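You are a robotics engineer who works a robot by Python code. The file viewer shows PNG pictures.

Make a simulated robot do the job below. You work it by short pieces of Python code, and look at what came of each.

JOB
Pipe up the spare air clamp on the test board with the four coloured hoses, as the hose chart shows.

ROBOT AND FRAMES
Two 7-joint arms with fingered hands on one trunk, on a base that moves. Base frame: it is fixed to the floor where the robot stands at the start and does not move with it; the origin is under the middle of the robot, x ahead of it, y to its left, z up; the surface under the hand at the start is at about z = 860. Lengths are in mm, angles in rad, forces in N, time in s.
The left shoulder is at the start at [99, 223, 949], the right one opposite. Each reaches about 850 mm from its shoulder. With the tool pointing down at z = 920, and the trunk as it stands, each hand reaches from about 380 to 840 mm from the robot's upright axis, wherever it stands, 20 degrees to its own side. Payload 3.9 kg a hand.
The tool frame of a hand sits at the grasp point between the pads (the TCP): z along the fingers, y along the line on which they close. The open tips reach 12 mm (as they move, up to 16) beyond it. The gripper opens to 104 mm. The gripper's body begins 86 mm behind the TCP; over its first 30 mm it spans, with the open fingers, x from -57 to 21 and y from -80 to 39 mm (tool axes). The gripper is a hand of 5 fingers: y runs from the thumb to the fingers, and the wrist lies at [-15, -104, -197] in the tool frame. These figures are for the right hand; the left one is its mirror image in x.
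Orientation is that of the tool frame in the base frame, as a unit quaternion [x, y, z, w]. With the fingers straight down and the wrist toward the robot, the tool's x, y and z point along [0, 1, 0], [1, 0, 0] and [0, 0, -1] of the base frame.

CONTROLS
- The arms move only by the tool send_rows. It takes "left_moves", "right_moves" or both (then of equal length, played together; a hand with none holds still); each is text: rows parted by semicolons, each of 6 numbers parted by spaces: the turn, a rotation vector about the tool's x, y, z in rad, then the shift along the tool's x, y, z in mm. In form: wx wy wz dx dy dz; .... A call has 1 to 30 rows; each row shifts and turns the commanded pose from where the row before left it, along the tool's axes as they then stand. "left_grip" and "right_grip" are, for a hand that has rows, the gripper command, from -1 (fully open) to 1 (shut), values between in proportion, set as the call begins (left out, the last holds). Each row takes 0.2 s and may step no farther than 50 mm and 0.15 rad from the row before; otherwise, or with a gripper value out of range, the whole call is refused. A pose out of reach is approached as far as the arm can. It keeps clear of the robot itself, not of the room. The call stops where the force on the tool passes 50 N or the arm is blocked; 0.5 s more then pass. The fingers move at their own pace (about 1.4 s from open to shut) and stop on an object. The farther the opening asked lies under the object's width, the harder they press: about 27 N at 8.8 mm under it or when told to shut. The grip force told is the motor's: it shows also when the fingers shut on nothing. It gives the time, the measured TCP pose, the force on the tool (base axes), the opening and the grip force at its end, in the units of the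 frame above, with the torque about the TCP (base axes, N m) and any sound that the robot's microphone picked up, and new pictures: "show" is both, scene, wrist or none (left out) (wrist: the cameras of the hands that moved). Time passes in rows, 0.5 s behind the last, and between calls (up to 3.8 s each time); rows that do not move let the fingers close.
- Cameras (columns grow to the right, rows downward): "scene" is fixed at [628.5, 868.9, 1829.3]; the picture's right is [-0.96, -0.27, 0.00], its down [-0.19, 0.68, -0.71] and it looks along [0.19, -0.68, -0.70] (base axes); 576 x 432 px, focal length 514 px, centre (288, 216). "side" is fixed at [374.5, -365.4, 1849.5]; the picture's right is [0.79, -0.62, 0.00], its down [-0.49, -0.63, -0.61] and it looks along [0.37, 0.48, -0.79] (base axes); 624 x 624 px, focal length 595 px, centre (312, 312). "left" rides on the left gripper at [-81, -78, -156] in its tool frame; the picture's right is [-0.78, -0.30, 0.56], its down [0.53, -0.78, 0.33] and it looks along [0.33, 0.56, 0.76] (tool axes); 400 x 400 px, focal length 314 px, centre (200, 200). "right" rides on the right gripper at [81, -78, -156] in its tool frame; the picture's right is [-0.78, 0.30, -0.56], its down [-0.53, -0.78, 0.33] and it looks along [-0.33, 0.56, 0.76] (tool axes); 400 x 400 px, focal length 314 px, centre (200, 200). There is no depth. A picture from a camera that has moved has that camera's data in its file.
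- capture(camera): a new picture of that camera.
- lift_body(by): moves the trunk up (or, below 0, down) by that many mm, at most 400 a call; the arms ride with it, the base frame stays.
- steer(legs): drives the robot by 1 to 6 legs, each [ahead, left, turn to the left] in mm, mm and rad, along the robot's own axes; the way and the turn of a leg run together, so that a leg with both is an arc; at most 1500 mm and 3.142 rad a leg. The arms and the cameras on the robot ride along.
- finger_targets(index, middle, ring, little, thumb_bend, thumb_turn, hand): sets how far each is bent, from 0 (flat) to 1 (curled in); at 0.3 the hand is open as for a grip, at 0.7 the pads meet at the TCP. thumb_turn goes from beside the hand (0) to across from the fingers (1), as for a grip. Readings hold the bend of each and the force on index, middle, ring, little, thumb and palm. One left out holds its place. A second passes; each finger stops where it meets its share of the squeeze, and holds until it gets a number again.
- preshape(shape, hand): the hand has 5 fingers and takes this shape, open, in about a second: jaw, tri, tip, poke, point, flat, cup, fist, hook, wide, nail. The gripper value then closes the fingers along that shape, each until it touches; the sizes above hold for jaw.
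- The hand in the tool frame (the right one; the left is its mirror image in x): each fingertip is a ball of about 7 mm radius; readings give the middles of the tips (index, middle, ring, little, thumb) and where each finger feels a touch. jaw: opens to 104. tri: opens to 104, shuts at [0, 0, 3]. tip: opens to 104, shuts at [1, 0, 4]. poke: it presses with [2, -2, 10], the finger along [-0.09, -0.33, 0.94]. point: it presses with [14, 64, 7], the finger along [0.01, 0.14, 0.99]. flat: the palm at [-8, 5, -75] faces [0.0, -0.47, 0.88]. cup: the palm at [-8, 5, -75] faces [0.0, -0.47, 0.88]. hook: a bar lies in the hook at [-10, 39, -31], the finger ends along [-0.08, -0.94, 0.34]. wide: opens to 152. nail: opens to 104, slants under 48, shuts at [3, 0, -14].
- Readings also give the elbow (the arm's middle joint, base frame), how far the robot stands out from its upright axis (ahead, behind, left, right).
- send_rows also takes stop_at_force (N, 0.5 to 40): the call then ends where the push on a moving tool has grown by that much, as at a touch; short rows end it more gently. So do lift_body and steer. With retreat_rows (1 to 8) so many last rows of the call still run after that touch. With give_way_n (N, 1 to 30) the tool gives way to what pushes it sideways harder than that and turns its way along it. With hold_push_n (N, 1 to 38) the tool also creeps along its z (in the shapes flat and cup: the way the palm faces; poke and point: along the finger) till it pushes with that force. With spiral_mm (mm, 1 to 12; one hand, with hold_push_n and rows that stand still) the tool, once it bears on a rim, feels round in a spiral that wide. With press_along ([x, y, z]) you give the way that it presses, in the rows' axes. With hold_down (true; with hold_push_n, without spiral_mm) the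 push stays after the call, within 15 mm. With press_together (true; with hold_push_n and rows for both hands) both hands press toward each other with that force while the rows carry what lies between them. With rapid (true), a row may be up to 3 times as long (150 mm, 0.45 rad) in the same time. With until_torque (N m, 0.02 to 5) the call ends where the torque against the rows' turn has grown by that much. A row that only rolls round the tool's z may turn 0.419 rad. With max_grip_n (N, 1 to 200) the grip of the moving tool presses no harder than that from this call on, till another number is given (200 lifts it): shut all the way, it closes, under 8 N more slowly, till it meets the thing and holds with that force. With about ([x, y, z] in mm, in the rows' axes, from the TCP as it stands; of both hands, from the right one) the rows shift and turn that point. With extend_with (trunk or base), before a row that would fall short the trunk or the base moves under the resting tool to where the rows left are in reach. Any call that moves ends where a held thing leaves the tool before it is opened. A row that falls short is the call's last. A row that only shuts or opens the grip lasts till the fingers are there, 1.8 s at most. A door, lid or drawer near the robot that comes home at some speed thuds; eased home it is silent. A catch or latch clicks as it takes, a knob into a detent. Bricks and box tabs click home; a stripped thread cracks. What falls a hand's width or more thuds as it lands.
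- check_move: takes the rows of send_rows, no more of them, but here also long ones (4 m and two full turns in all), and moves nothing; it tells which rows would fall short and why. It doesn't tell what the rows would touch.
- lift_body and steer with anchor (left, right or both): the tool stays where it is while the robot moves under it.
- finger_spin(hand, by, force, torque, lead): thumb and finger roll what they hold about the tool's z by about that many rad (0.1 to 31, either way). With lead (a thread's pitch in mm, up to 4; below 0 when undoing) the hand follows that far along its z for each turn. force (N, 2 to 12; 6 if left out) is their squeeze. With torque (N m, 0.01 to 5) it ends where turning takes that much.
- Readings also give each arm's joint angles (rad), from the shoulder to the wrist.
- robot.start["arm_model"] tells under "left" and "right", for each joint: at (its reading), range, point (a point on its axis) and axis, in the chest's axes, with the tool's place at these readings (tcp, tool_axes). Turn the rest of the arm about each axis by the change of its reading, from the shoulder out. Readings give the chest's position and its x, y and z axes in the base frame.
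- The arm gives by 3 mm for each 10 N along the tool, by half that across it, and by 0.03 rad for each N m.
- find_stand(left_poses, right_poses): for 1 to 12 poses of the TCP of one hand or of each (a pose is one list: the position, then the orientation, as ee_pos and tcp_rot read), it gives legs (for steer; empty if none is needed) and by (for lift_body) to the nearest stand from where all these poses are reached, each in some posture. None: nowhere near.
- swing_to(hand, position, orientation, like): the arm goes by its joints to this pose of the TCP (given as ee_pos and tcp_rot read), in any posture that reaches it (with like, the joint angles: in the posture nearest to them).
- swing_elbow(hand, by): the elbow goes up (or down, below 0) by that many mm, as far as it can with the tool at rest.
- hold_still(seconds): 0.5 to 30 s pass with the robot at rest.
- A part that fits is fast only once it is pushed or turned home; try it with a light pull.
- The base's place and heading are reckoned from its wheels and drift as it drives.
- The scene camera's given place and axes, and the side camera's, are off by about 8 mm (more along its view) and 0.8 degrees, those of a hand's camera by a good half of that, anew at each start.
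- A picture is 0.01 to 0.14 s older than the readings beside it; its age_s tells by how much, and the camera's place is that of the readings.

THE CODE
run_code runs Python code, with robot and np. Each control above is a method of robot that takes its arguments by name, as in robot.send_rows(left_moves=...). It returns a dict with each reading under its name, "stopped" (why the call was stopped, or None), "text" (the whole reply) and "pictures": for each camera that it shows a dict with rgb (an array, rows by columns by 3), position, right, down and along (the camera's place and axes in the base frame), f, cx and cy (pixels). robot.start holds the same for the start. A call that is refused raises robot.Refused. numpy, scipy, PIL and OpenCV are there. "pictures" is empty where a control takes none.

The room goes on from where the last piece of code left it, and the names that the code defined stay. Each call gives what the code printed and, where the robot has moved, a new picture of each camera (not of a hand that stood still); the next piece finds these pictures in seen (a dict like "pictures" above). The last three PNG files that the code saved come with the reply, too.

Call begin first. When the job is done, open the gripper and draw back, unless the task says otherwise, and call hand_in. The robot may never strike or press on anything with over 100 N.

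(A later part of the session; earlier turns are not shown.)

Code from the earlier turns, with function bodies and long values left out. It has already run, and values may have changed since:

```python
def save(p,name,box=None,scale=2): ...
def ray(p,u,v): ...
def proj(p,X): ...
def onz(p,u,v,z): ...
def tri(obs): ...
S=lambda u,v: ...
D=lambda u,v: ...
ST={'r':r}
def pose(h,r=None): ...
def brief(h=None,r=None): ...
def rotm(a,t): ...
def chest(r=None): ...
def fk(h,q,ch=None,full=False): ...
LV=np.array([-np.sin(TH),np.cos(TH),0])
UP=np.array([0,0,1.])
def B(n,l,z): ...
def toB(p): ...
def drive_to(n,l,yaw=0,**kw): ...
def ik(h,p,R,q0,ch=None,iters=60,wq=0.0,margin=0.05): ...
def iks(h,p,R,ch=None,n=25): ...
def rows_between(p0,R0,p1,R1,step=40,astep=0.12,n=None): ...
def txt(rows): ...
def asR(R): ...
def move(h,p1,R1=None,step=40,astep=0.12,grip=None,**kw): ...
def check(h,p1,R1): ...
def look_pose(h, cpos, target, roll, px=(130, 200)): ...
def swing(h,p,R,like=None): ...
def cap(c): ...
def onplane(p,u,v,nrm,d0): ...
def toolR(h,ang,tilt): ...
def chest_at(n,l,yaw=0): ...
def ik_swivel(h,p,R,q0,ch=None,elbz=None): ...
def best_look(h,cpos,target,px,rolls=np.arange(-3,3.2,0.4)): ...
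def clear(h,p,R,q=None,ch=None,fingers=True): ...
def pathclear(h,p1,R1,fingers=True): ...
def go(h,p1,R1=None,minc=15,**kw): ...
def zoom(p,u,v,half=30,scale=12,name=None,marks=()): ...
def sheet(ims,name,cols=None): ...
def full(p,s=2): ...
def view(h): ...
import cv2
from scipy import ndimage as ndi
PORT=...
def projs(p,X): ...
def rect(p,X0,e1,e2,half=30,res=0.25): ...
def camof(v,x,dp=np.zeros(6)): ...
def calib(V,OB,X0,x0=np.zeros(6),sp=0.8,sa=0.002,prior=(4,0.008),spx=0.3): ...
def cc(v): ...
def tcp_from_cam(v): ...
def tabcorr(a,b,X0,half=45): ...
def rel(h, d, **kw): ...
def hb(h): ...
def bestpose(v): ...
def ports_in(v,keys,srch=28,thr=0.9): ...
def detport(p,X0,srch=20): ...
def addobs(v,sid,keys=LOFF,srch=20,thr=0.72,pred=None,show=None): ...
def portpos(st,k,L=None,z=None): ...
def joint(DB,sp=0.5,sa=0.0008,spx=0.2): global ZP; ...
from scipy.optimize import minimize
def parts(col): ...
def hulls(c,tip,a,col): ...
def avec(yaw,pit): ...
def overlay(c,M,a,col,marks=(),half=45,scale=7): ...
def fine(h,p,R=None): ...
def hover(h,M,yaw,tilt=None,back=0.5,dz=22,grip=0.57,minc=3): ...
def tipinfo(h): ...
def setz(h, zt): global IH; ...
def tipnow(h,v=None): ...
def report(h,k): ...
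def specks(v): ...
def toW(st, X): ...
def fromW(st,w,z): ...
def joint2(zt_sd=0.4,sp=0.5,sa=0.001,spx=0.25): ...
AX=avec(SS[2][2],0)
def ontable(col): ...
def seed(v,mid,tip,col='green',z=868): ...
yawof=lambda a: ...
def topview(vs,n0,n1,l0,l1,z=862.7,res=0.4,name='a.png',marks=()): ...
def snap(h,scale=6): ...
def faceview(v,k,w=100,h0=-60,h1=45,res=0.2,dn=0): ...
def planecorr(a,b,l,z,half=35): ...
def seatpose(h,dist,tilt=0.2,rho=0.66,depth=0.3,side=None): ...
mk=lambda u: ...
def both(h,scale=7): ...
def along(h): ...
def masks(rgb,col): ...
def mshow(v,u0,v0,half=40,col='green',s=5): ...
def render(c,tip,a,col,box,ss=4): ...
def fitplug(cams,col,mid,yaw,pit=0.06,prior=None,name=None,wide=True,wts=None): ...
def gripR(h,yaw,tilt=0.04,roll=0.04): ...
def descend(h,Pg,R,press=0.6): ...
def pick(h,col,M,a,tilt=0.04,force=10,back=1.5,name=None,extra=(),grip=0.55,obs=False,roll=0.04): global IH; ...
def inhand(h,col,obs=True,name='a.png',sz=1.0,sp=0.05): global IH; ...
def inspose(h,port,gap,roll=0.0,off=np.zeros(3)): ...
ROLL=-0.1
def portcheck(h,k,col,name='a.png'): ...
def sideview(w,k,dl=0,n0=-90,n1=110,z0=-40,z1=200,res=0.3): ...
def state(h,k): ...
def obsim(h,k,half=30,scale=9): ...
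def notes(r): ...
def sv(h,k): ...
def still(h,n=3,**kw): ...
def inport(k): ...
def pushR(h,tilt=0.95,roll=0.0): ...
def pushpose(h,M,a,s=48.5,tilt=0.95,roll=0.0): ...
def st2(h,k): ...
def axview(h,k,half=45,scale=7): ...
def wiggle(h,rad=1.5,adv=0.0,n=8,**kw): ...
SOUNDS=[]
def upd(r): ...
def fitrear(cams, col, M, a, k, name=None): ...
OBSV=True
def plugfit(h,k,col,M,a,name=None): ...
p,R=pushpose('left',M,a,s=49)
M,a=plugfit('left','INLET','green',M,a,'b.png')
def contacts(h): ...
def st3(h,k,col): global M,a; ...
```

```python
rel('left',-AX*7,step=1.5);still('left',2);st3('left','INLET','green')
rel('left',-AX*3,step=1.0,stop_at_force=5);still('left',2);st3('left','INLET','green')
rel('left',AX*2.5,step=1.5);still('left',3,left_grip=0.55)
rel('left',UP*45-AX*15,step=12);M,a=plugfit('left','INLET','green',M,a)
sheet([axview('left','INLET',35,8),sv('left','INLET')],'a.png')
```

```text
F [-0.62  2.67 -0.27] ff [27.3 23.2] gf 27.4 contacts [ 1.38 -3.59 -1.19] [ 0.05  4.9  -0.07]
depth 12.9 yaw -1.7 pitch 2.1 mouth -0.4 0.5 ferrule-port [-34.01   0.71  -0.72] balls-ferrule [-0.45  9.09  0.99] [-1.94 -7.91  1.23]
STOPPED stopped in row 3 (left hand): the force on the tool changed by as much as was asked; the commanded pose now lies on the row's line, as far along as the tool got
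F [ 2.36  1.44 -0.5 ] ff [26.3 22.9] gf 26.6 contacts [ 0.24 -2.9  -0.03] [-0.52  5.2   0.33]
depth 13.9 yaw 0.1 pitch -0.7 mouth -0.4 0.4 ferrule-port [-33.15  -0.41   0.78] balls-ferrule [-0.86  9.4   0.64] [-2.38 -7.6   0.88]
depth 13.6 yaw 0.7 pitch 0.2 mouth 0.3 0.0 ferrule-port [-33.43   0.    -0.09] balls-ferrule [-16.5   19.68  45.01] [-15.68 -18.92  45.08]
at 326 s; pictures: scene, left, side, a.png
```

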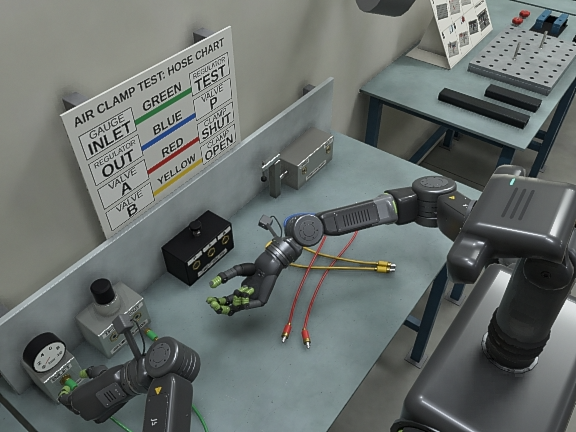

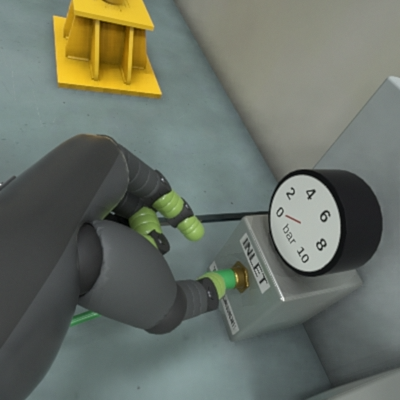

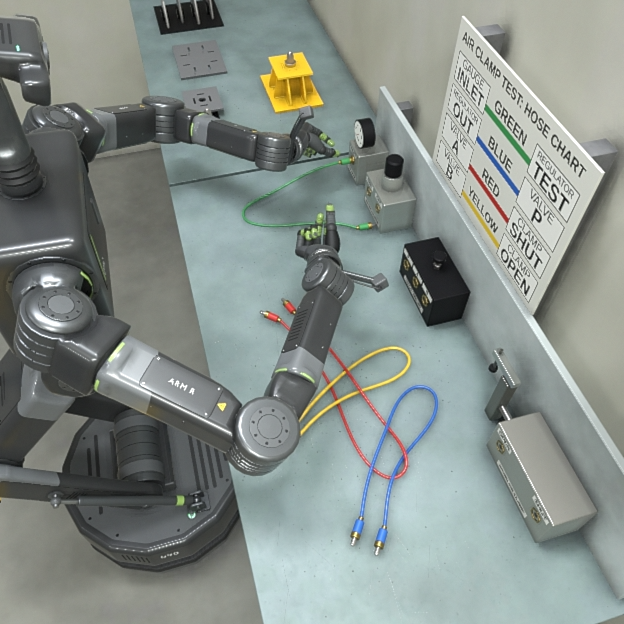

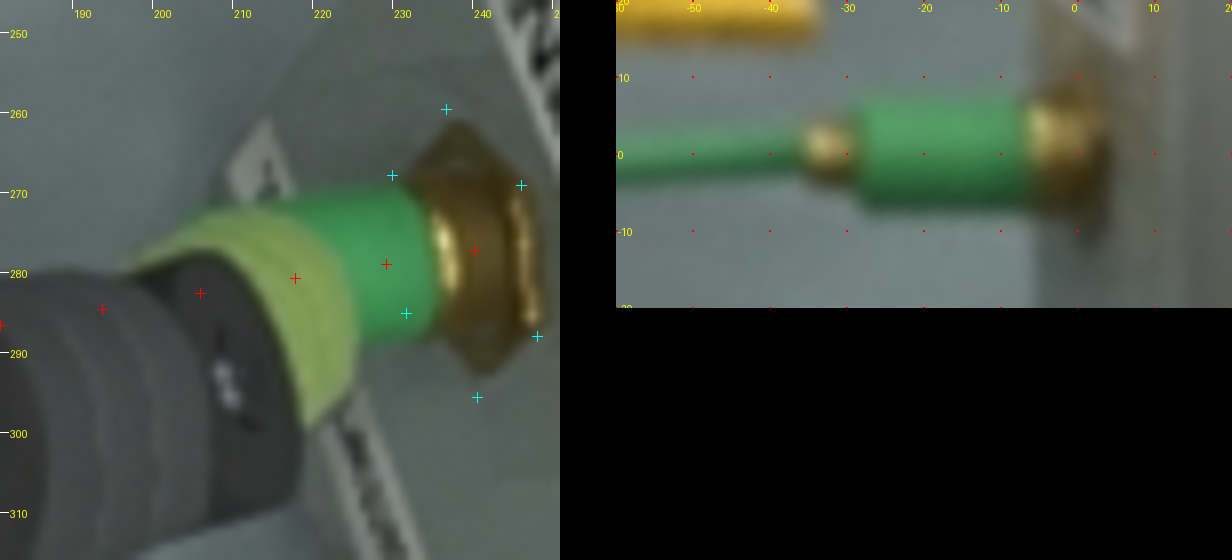

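```python
pr,Rr=look_pose('right',B(790,300,1035),B(880,740,900),2.8,(90,150));go('right',pr,Rr)
rel('left',UP*30-AX*30,step=20)
upd(robot.preshape(shape='tri',hand='left'))
go('left',B(770,760,945),gripR('left',np.radians(-10),0.1,0),grip=0.55)
v=view('left');w=view('right');sheet([full(v,2),full(w,2)],'a.png')
```

```text
at 332 s; pictures: scene, right, left, side, a.png
```

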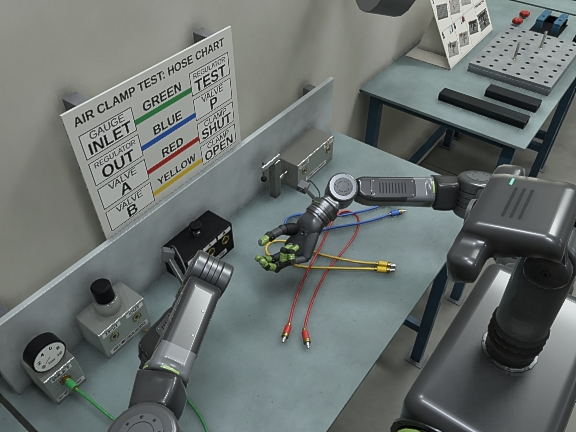

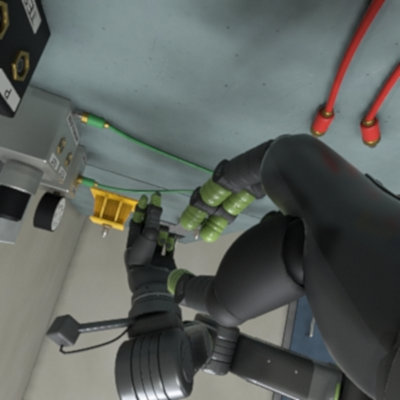

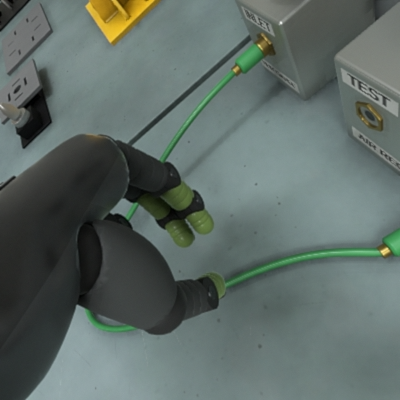

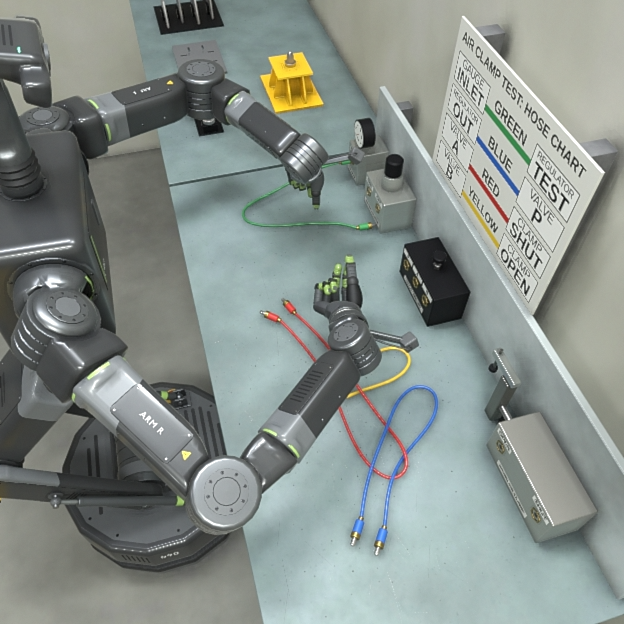

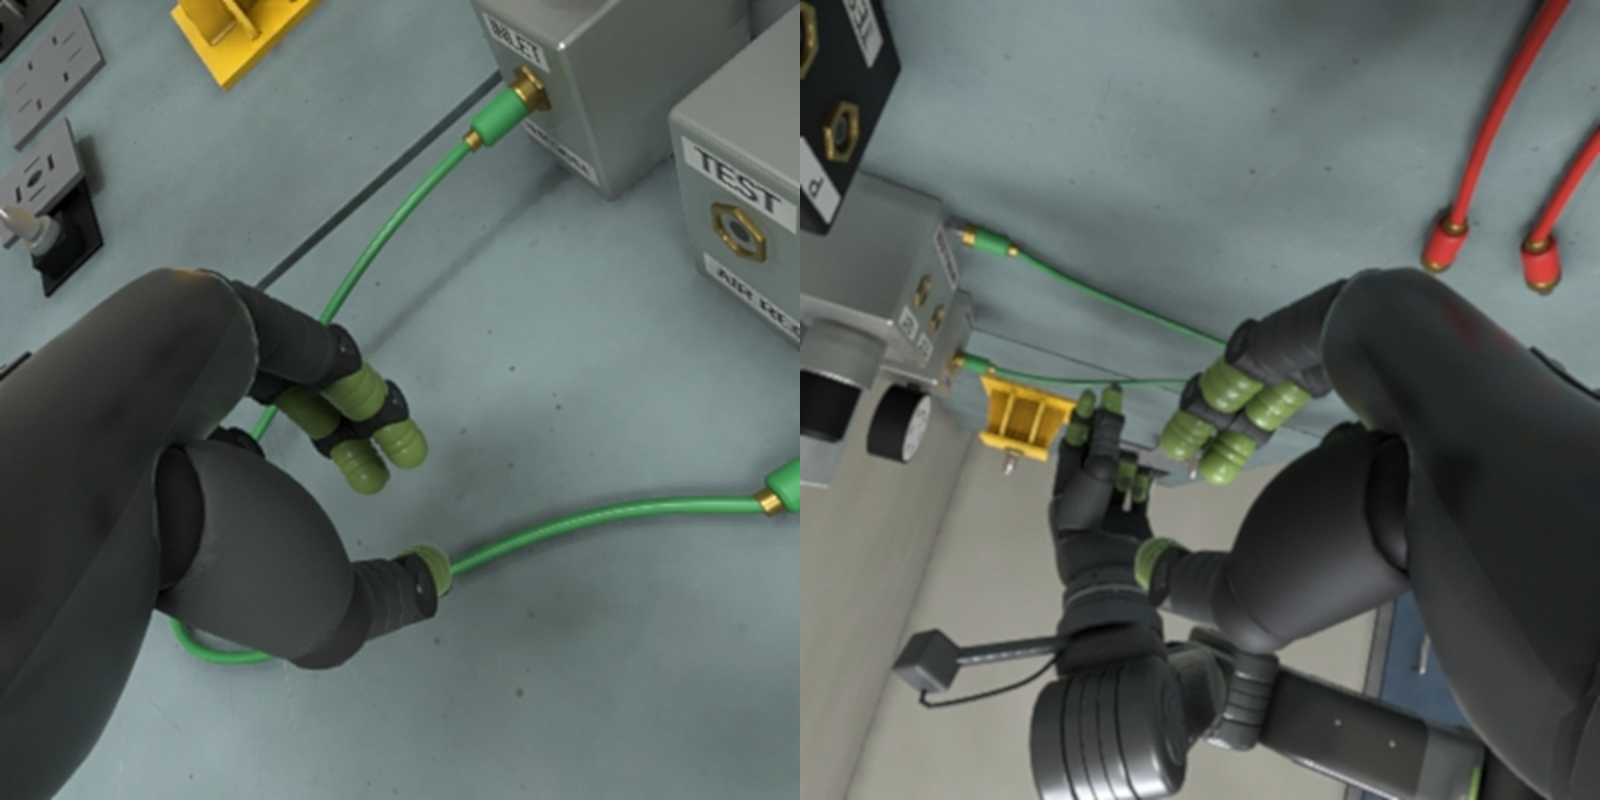

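```python
v70=v;print(ports_in(v,['TEST'],srch=8,thr=0.7).keys(),toB(PORT['TEST']))
go('left',B(805,715,930),gripR('left',np.radians(-15),0.1,0));v=view('left')
print(ports_in(v,['TEST','OUT'],srch=8,thr=0.6).keys(),toB(PORT['OUT']))
M0=onz(cc(w),96,122,868);M,a=fitplug([cc(v),cc(w)],'green',M0,np.radians(-8),prior=ontable('green'),name='a.png')
R=gripR('left',yawof(a));print(clear('left',M+[0,0,4],R,fingers=False),check('left',M+[0,0,4],R).split('\n')[0])
```

```text
TEST [908.48 778.91 914.9 ] 0.85
dict_keys(['TEST']) [908.26 779.16 914.9 ]
TEST [908.56 779.95 914.9 ] 0.802
OUT [908.53 719.76 914.9 ] 0.697
dict_keys(['TEST', 'OUT']) [908.07 719.1  914.9 ]
fit mid [879.39 716.86 868.1 ] yaw -7.0 pitch 4.0 tip [909.1  713.21 870.18] cost 209
(13, 'h1', 'reg') every row is in reach
at 333 s; pictures: scene, left, side, a.png
```

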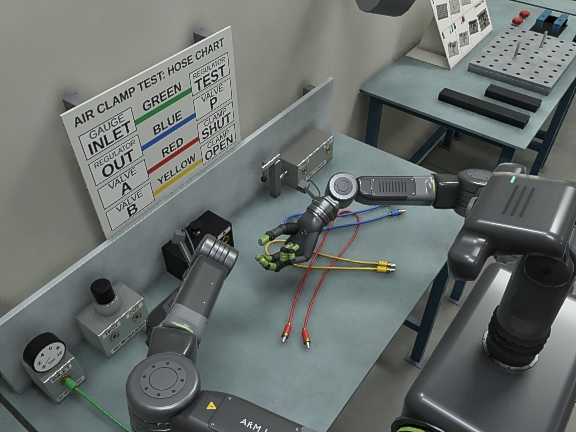

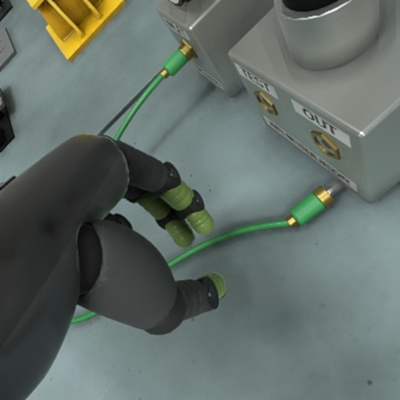

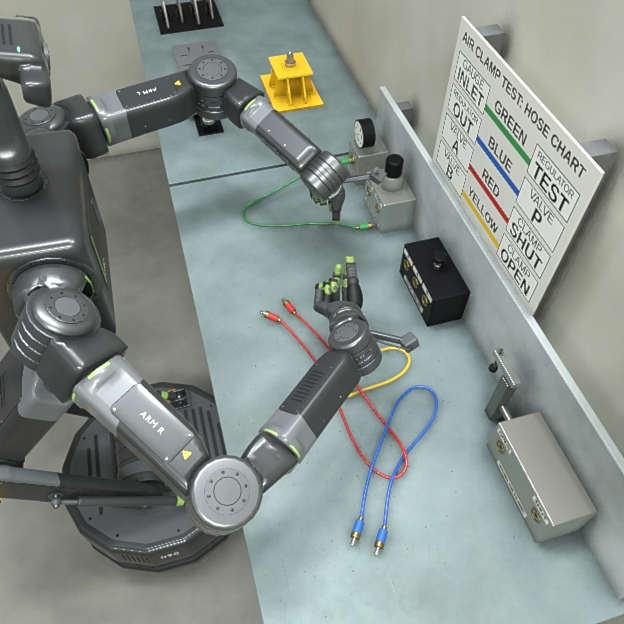

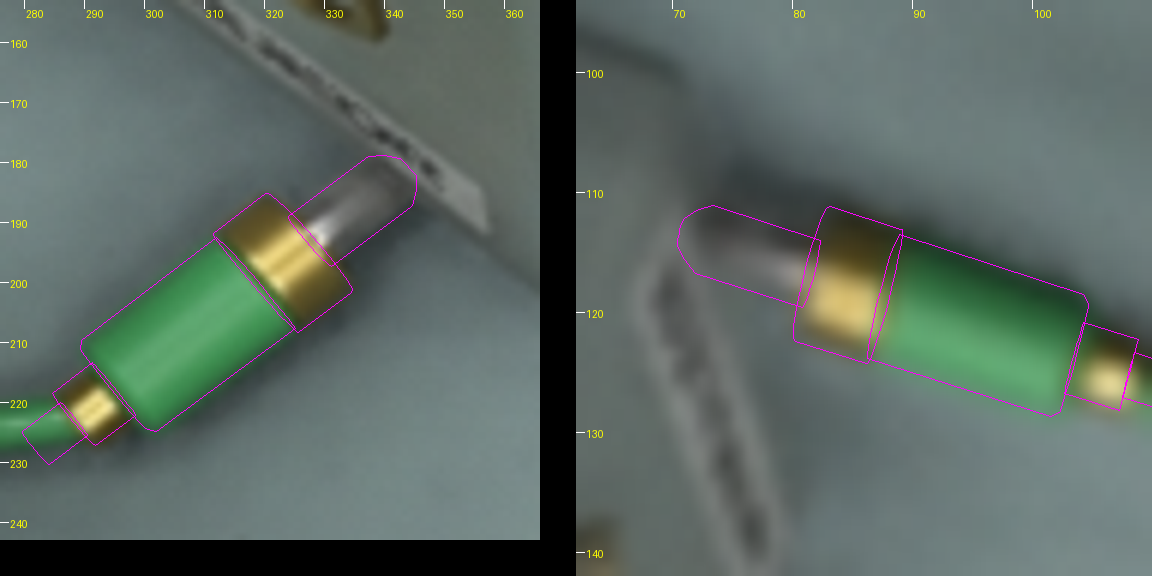

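```python
M,a=pick('left','green',M,a,back=3.3,obs=True,extra=[v],name='b.png')
rel('left',-AX*12+UP*6,step=4);rel('left',-AX*25+UP*30,step=10);tipinfo('left')
p,R=inspose('left',PORT['TEST'],42,ROLL);go('left',p,R,step=15,minc=3)
v,M,a=inhand('left','green',name=None)
p,R=inspose('left',PORT['TEST'],14,ROLL);fine('left',p,R);tipinfo('left')
portcheck('left','TEST','green')
```

```text
fit mid [879.75 716.61 867.8 ] yaw -8.0 pitch 4.2 tip [909.38 712.46 869.99] cost 616
STOPPED stopped in row 6 (left hand): the force on the tool changed by as much as was asked; the commanded pose now lies on the row's line, as far along as the tool got
down at [876.55 717.35 872.48] want [876.48 717.06 867.8 ]
left B [876.84 716.66 873.3 ] F [ 1.43 -0.07  2.1 ] w 22.2 gf 0.0 ff [0.0, 0.0, 0.0, 0.0, 2.1, 0.0] []
[None, None, None, None, [-3.9, -23.1, 12.9]]
t 340.0 w 10.8 gf 10.0 ff [4.1 4.5 8.9] tips [ -9.7  12.9   4.3   8.   13.4   3.1  -0.3 -11.4   2.8] touch [[-10.3, 9.5, 5.4], [8.1, 7.9, 3.7], [-0.3, -5.7, 3.3]]
fit mid [879.46 719.19 867.96] yaw -10.7 pitch 3.0 tip [908.9  713.65 869.54] cost 307
in tool [-2.43  0.7   4.88] [-99.85  -5.21  -1.8 ]
t 342.4 w 10.7 gf 9.6 ff [3.9 4.3 8.7] tips [ -9.7  12.9   4.3   8.   13.4   3.1  -0.3 -11.4   2.8] touch [[-10.0, 8.8, 5.2], [8.0, 7.5, 5.2], [-0.1, -5.7, 4.0]]
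fit mid [835.49 780.62 913.71] yaw 0.8 pitch -2.1 tip [865.47 781.02 912.6 ] cost 204
in tool [-2.67  0.3   4.67] [-99.96  -2.33   1.47]
t 344.5 w 10.7 gf 10.5 ff [3.9 4.3 8.7] tips [ -9.7  12.9   4.3   8.   13.4   3.1  -0.3 -11.4   2.8] touch [[-10.0, 8.8, 5.4], [7.8, 8.2, 5.0], [-0.4, -6.3, 4.1]]
tip-port [-12.97  -1.5   -1.04] axis [57.3  -0.21 -0.21]
at 345 s; pictures: scene, left, side, b.png, a.png
```

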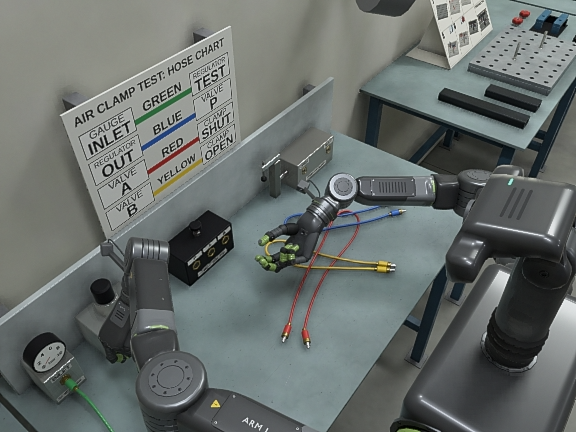

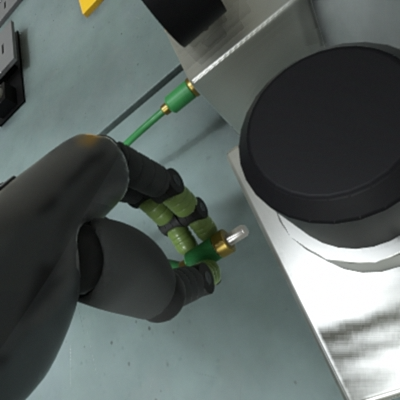

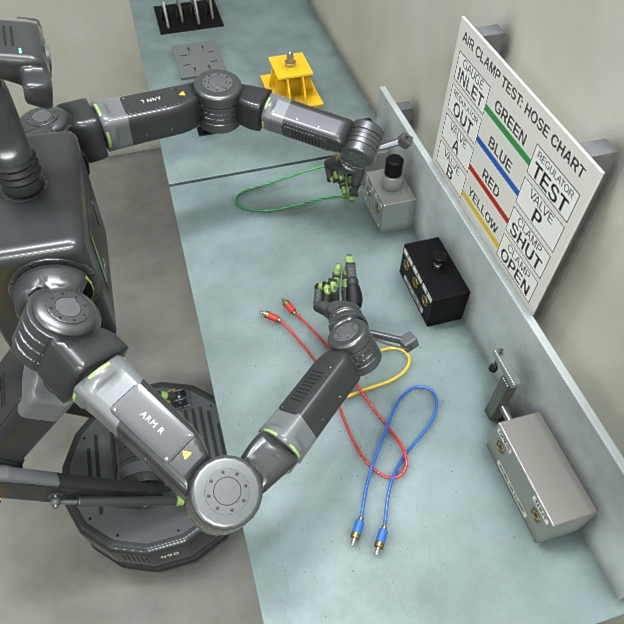

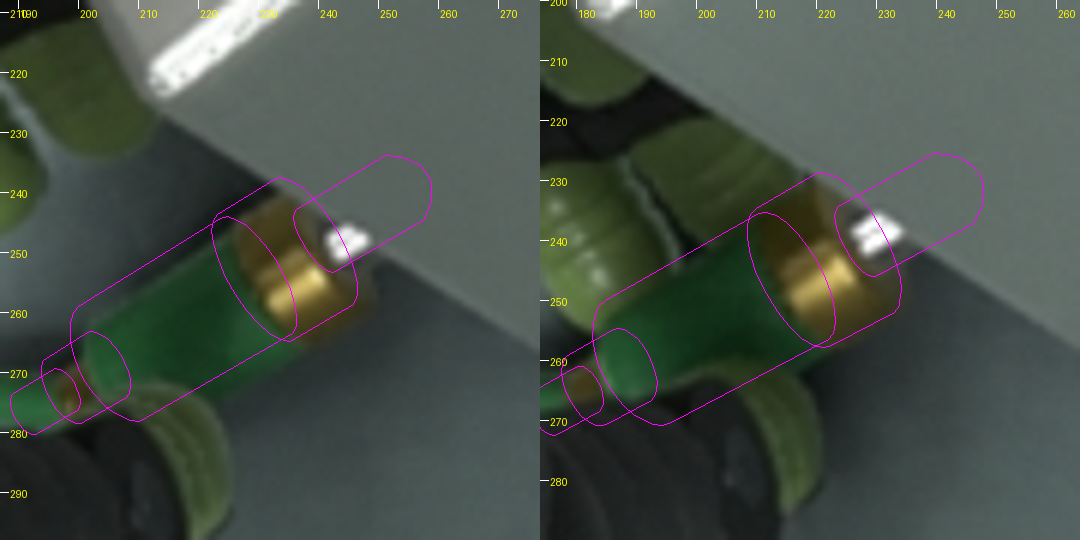

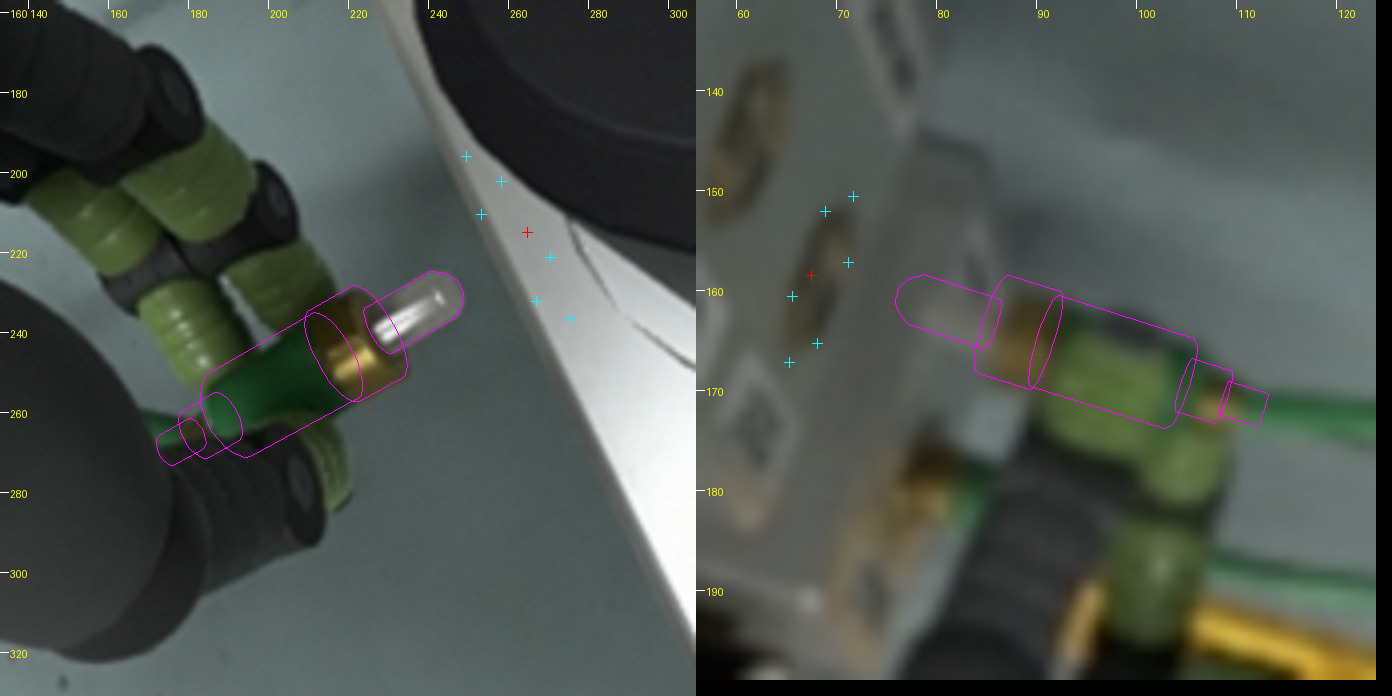

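```python
rel('left',AX*8+LV*1.3+UP*0.1,step=4)
print(portcheck('left','TEST','green'))
tipinfo('left') if 'tipinfo' in globals() else None
import inspect
```

```text
tip-port [-5.18  0.85 -0.96] axis [57.3  -0.38 -0.18]
None
t 345.5 w 10.8 gf 10.1 ff [4.7 4.4 9.6] tips [ -9.4  11.6   3.6   8.9  11.7   2.9  -0.3 -11.4   2.8] touch [[-9.5, 8.1, 4.9], [9.1, 7.7, 4.6], [-0.2, -7.1, 4.1]]
at 346 s; pictures: scene, left, side, a.png
```

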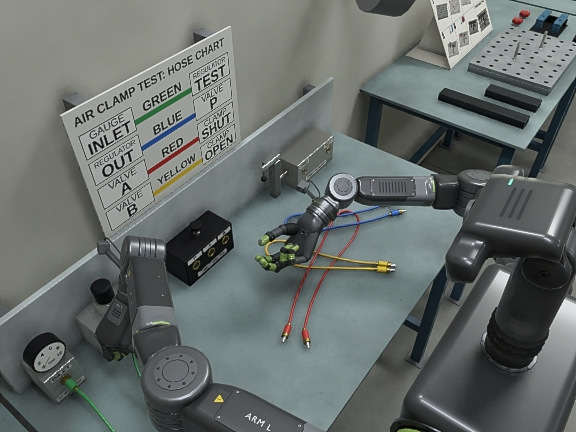

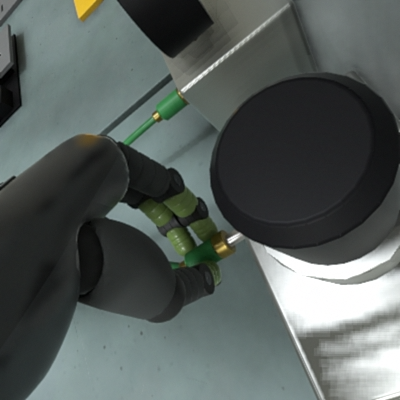

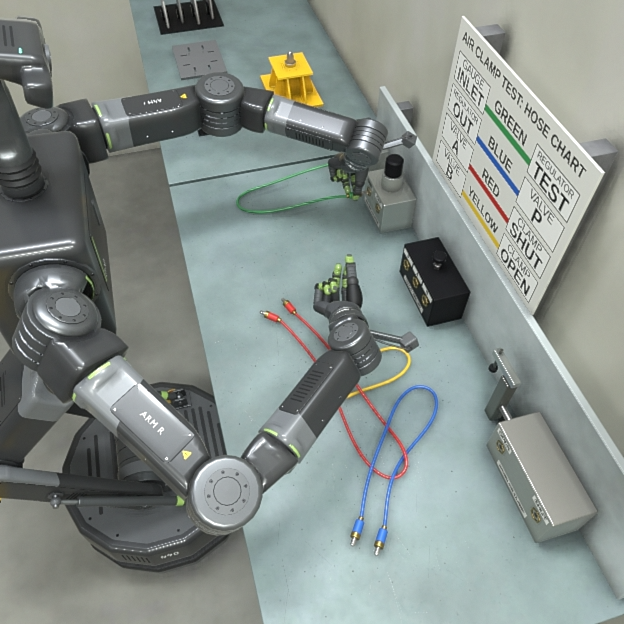

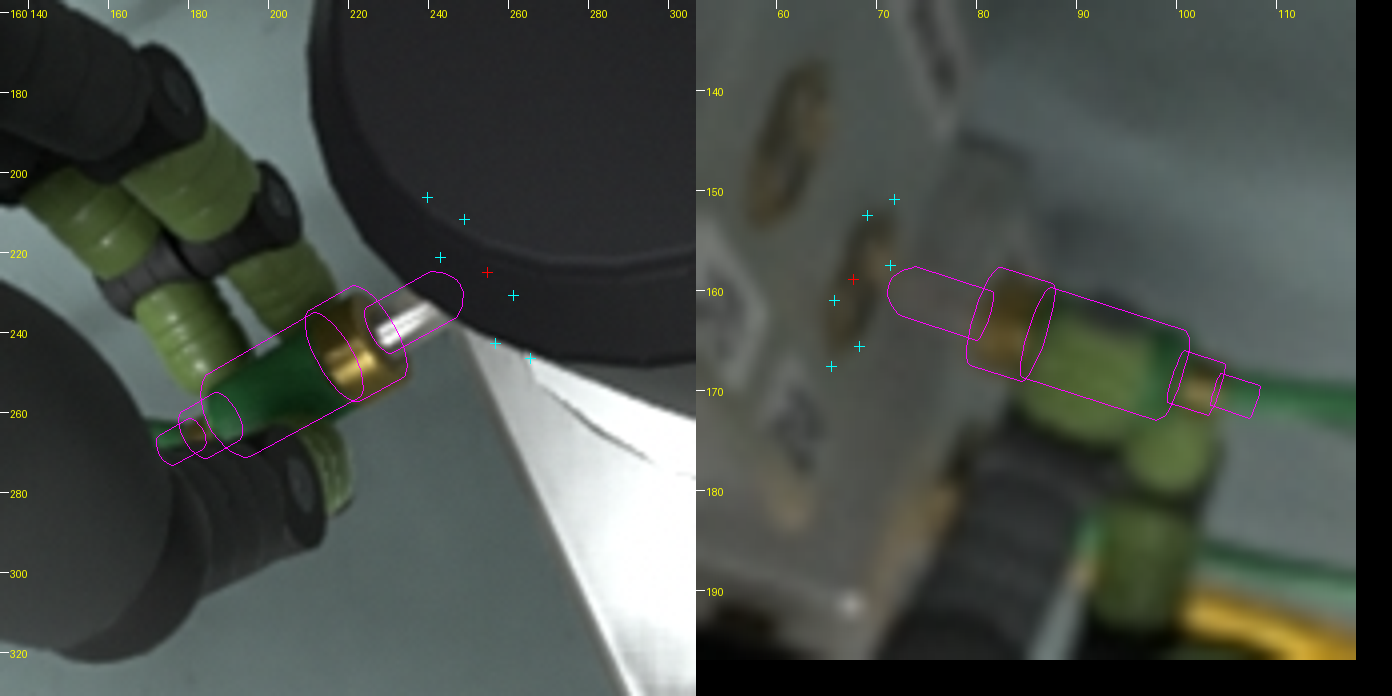

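```python
rel('left',-LV*0.7+UP*0.2)
r=rel('left',AX*12,step=0.75,stop_at_force=3.5)
print(r['stopped'])
state('left','TEST')
print(portcheck('left','TEST','green'))
```

```text
None
tip-port [4.76 0.63 0.12] F [-1.8   0.46  0.  ] []
t 349.5 w 10.0 gf 10.3 ff [4.2 4.3 8.5] tips [ -7.5  12.5   4.5   7.7  11.9   4.5  -0.3 -11.4   2.8] touch [[-8.3, 7.8, 5.1], [9.0, 8.4, 5.1], [-0.5, -7.1, 4.1]]
tip-port [ 5.1   0.88 -0.2 ] axis [57.3  -0.31 -0.35]
None
at 350 s; pictures: scene, left, side, a.png
```

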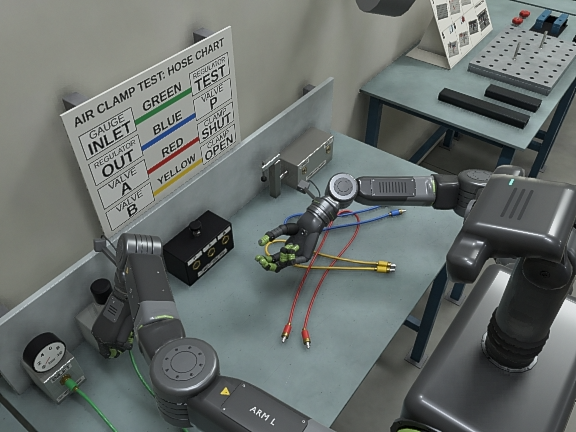

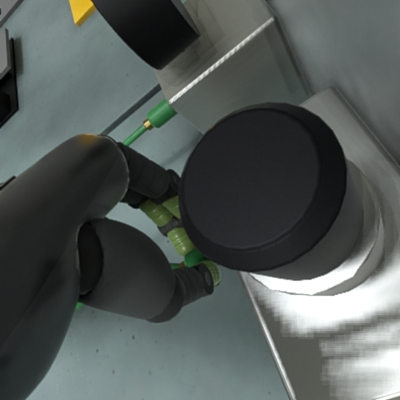

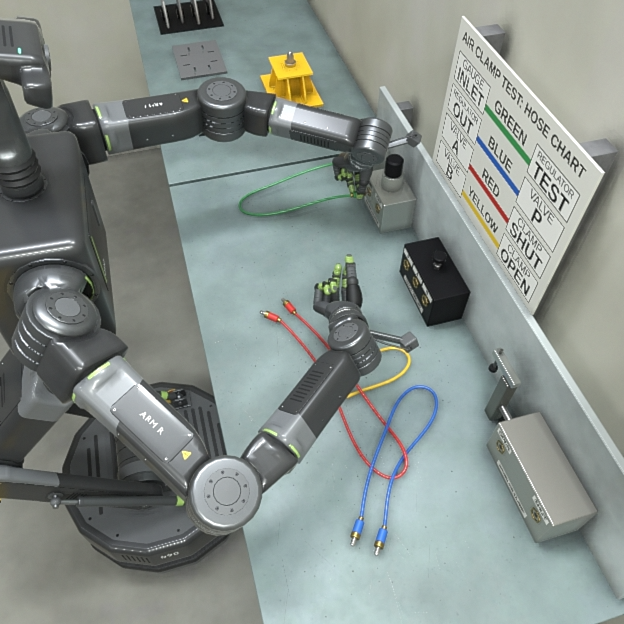

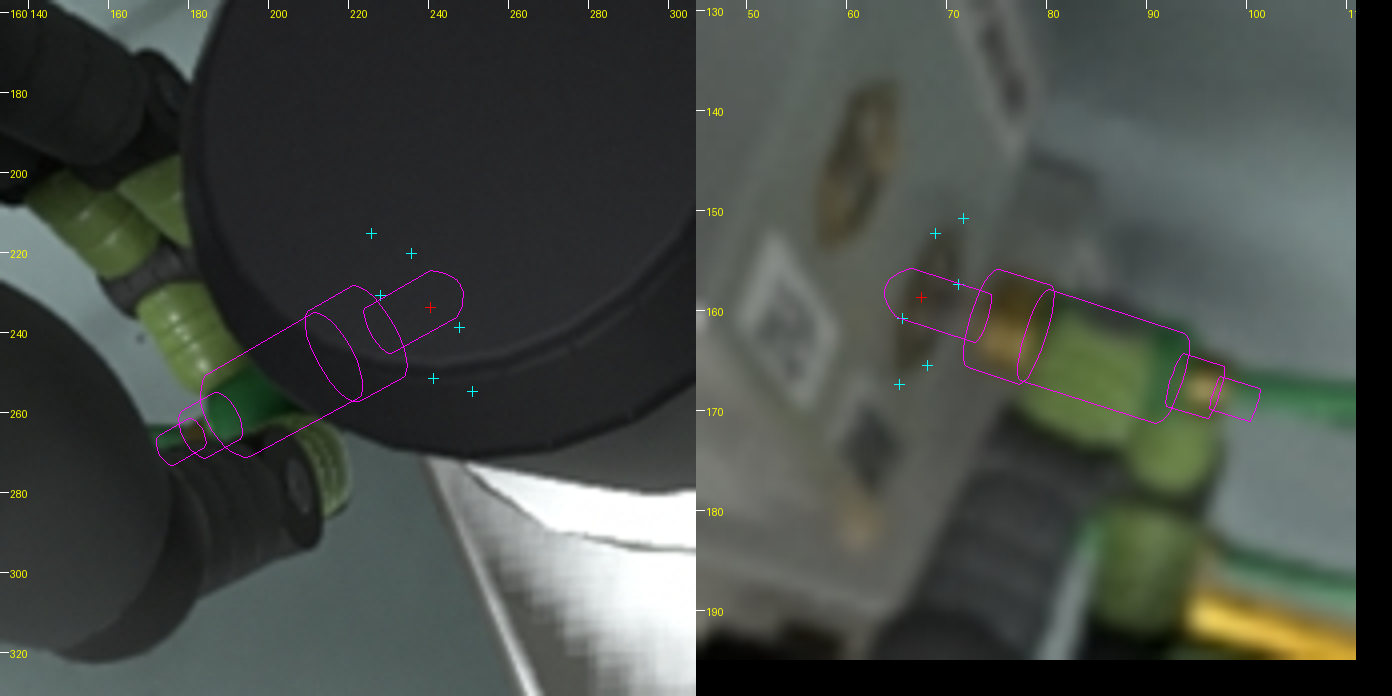

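```python
r=rel('left',AX*6,step=1.0,stop_at_force=6)
print(r['stopped'])
state('left','TEST')
print(portcheck('left','TEST','green'))
```

```text
None
tip-port [10.66  1.6   0.38] F [-6.76 -0.34  0.  ] []
t 351.1 w 10.7 gf 9.7 ff [5.  4.7 8.8] tips [ -7.5  12.5   4.5   9.1  12.2   3.9   1.  -12.7   3.2] touch [[-9.2, 7.1, 4.7], [9.0, 7.9, 4.7], [0.7, -6.7, 3.8]]
tip-port [11.15  2.23  0.24] axis [57.3  -0.27 -0.42]
None
at 351 s; pictures: scene, left, side, a.png
```

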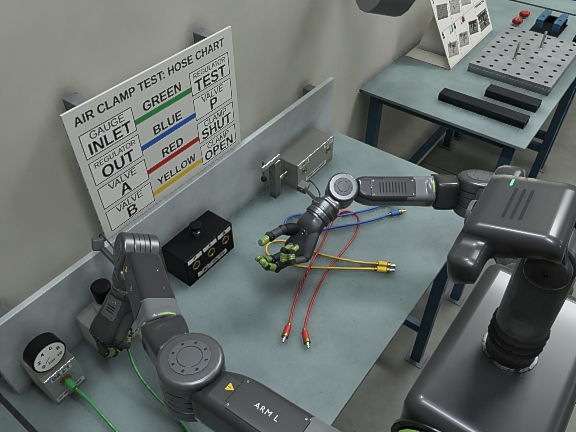

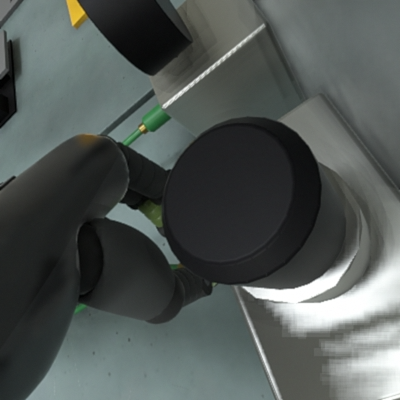

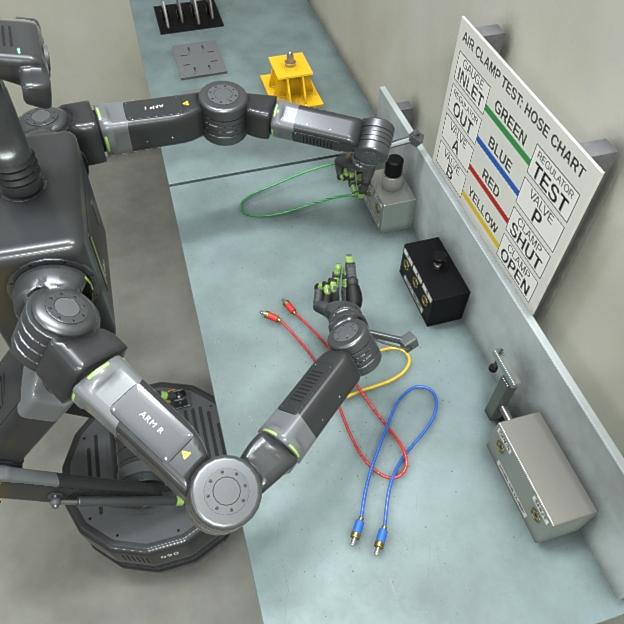

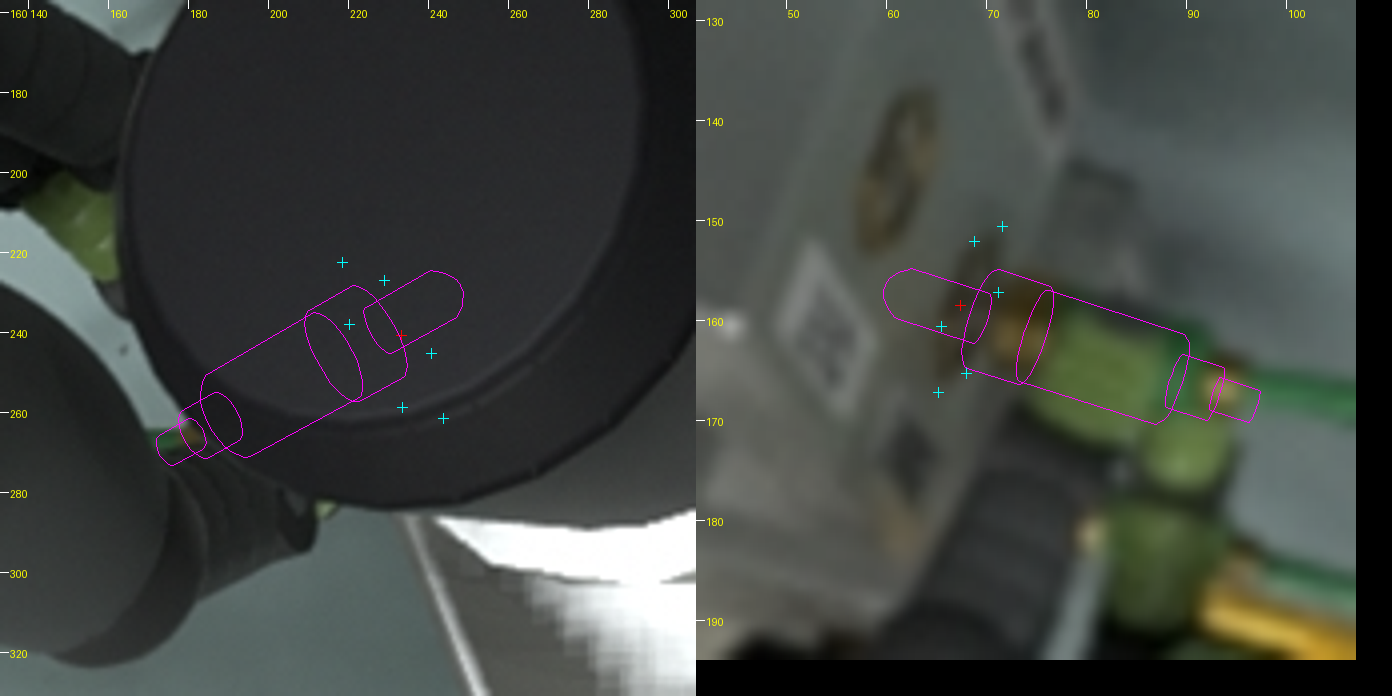

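```python
r=rel('left',-LV*1.5-AX*1.0,step=1.0)
r=still('left',3,max_grip_n=27)
state('left','TEST')
for i in range(3):
    r=rel('left',AX*3,step=1.5)
    state('left','TEST')
    if len(SOUNDS)>1: break
print(SOUNDS)
print(portcheck('left','TEST','green'))
```

```text
tip-port [11.11 -0.7  -0.32] F [-4.91  0.87  0.56] []
t 352.2 w 10.2 gf 26.6 ff [12.5 11.9 24.1] tips [ -6.1  12.    3.4  10.5  12.2   3.2   1.7 -10.4   1.5] touch [[-7.2, 7.5, 3.6], [11.1, 7.4, 3.6], [0.9, -6.1, 2.7]]
tip-port [11.26 -0.9  -0.57] F [-8.78  0.68  1.4 ] []
t 353.1 w 9.7 gf 26.8 ff [13.1 12.  24.2] tips [ -6.1  12.    3.4  10.5  12.2   3.2   1.6 -11.4   2. ] touch [[-5.8, 8.3, 3.5], [10.8, 7.9, 3.7], [1.5, -5.6, 3.3]]
tip-port [12.24  1.16 -0.95] F [-13.59   3.28   1.  ] []
t 354.1 w 8.3 gf 26.9 ff [14.2 16.  24.5] tips [ -7.8  11.1   3.6   5.1  11.7   2.7   1.6 -11.4   2. ] touch [[-7.8, 8.0, 4.1], [5.1, 7.6, 3.9], [2.2, -6.0, 3.4]]
   >> ['heard: snap']
tip-port [16.57  1.14 -0.64] F [-10.42   3.69   2.1 ] ['heard: snap']
t 354.9 w 8.3 gf 27.0 ff [15.8 13.9 23.9] tips [ -7.   11.6   3.2   7.6  11.6   3.    3.  -10.3   2. ] touch [[-9.3, 7.6, 3.9], [7.9, 8.3, 3.6], [1.7, -6.2, 3.2]]
[(317.1, ['heard: snap']), (354.9, ['heard: snap'])]
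tip-port [16.55  1.26 -1.4 ] axis [57.3   0.12 -0.37]
None
at 355 s; pictures: scene, left, side, a.png
```

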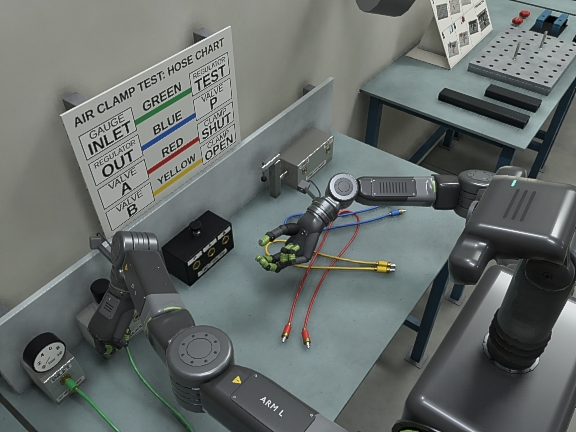

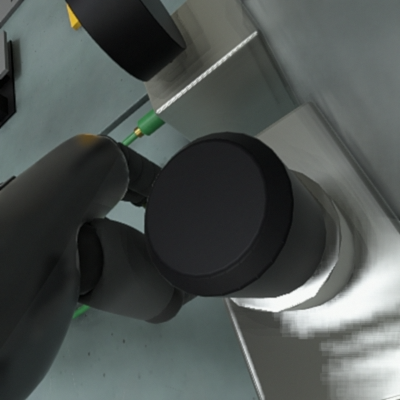

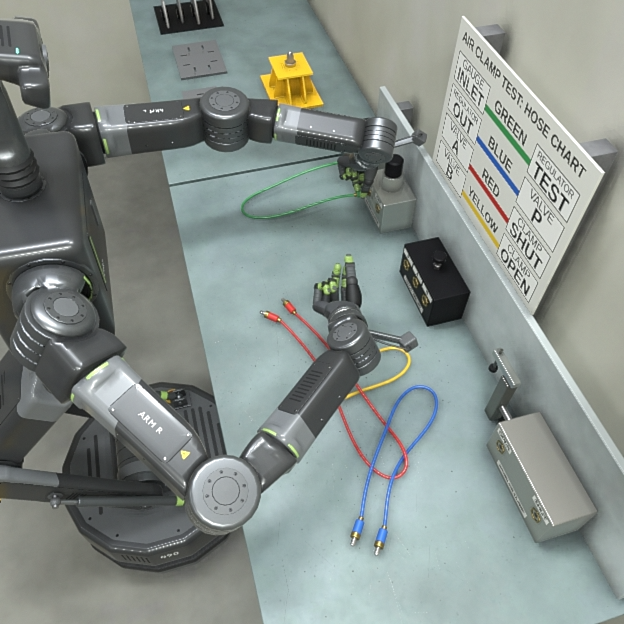

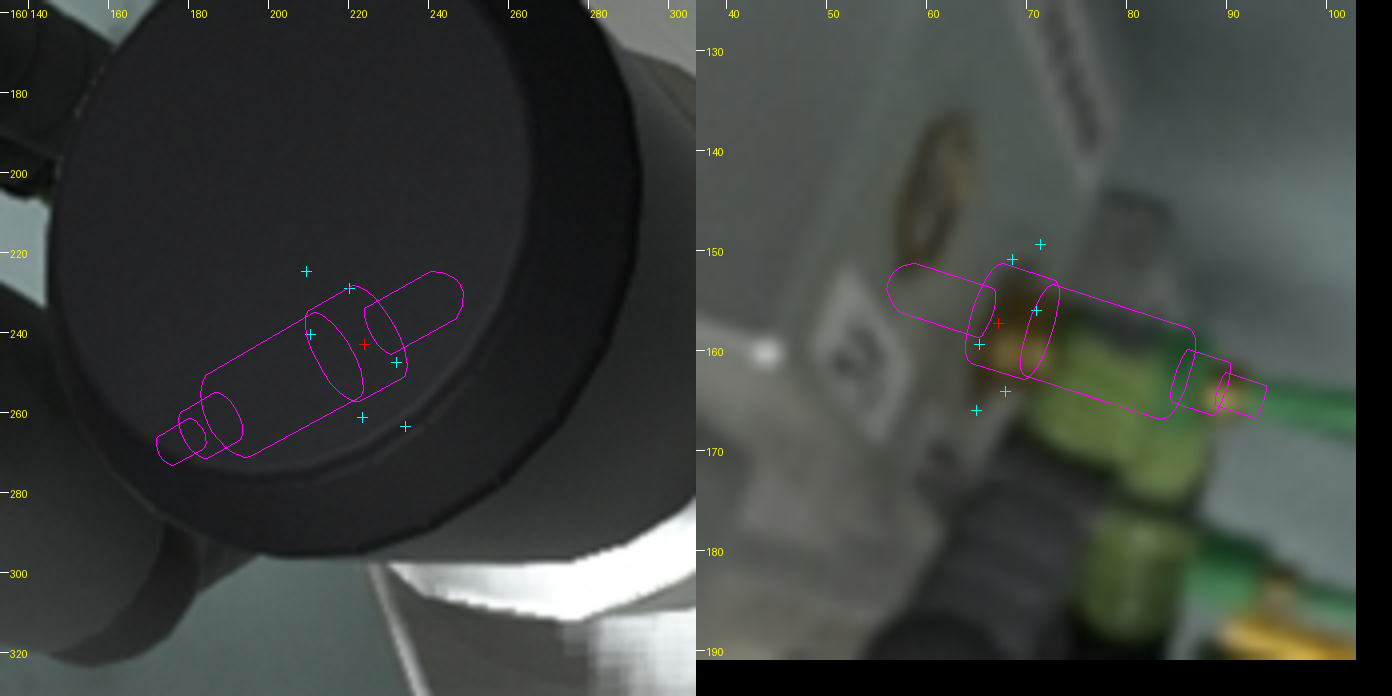

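```python
r=rel('left',-AX*5,step=2.5); state('left','TEST')
r=rel('left',-AX*4,step=2.0); state('left','TEST')
r=rel('left',AX*2.5,step=2.5); state('left','TEST')
r=still('left',3,grip=0.6) if False else robot.send_rows(left_moves="0 0 0 0 0 0;0 0 0 0 0 0;0 0 0 0 0 0",left_grip=0.55); upd(r)
rel('left',-AX*10,step=5)
rel('left',UP*60-AX*25,step=20)
brief() 
v=view('right'); 
print(toB(pose('left')[0]))
```

```text
tip-port [16.52  1.59  0.46] F [0.96 3.51 1.6 ] []
t 355.6 w 8.4 gf 27.1 ff [12.8 13.1 21.3] tips [ -6.8  11.5   4.1   9.6  11.8   2.8   3.  -10.3   2. ] touch [[-9.1, 7.7, 4.4], [10.4, 7.5, 4.1], [2.5, -6.3, 3.9]]
tip-port [10.86  1.47  5.62] F [-1.49  3.71 12.8 ] []
t 356.5 w 8.9 gf 25.8 ff [ 8.7  7.7 17.6] tips [-10.1   9.5   3.6  10.2  10.2   3.    1.3  -4.8  -0.3] touch [[-11.2, 6.4, 4.8], [7.4, 7.0, 10.2], [3.0, -2.6, 5.7]]
STOPPED stopped in row 1 (left hand): the held thing left the tool; the commanded pose is now the measured one
tip-port [14.16  7.73  2.4 ] F [-1.78  6.07  0.5 ] []
t 357.7 w 3.7 gf 23.9 ff [0.  9.5 0. ] tips [-7.4  4.   1.5 11.4  3.8  0.5  0.  15.3 -7. ] touch [[8.6, 6.5, 1.3]]
left p [1082.5  409.3  981.7] F [1.0, 0.1, 0.2] T [0.0, 0.04, 0.0] w 23.3 gf 0.1 q [ 1.66  0.28 -1.6   0.96  1.17 -1.93  2.21] elb [874.3, 591.8, 1185.1]
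right p [ 875.1  172.6 1020.8] F [0.0, 0.0, 0.4] T [0.0, 0.0, -0.02] w 26.3 gf 0.1 q [ 1.03  0.95 -1.09  1.72  2.28 -0.82  2.23] elb [446.8, -71.6, 1066.5]
  t 363.1 stopped None base [444.7, 447.3, -0.388] chest [429.6, 452.6, 1172.2] []
[852.81 782.33 981.7 ]
at 363 s; pictures: scene, left, side
```

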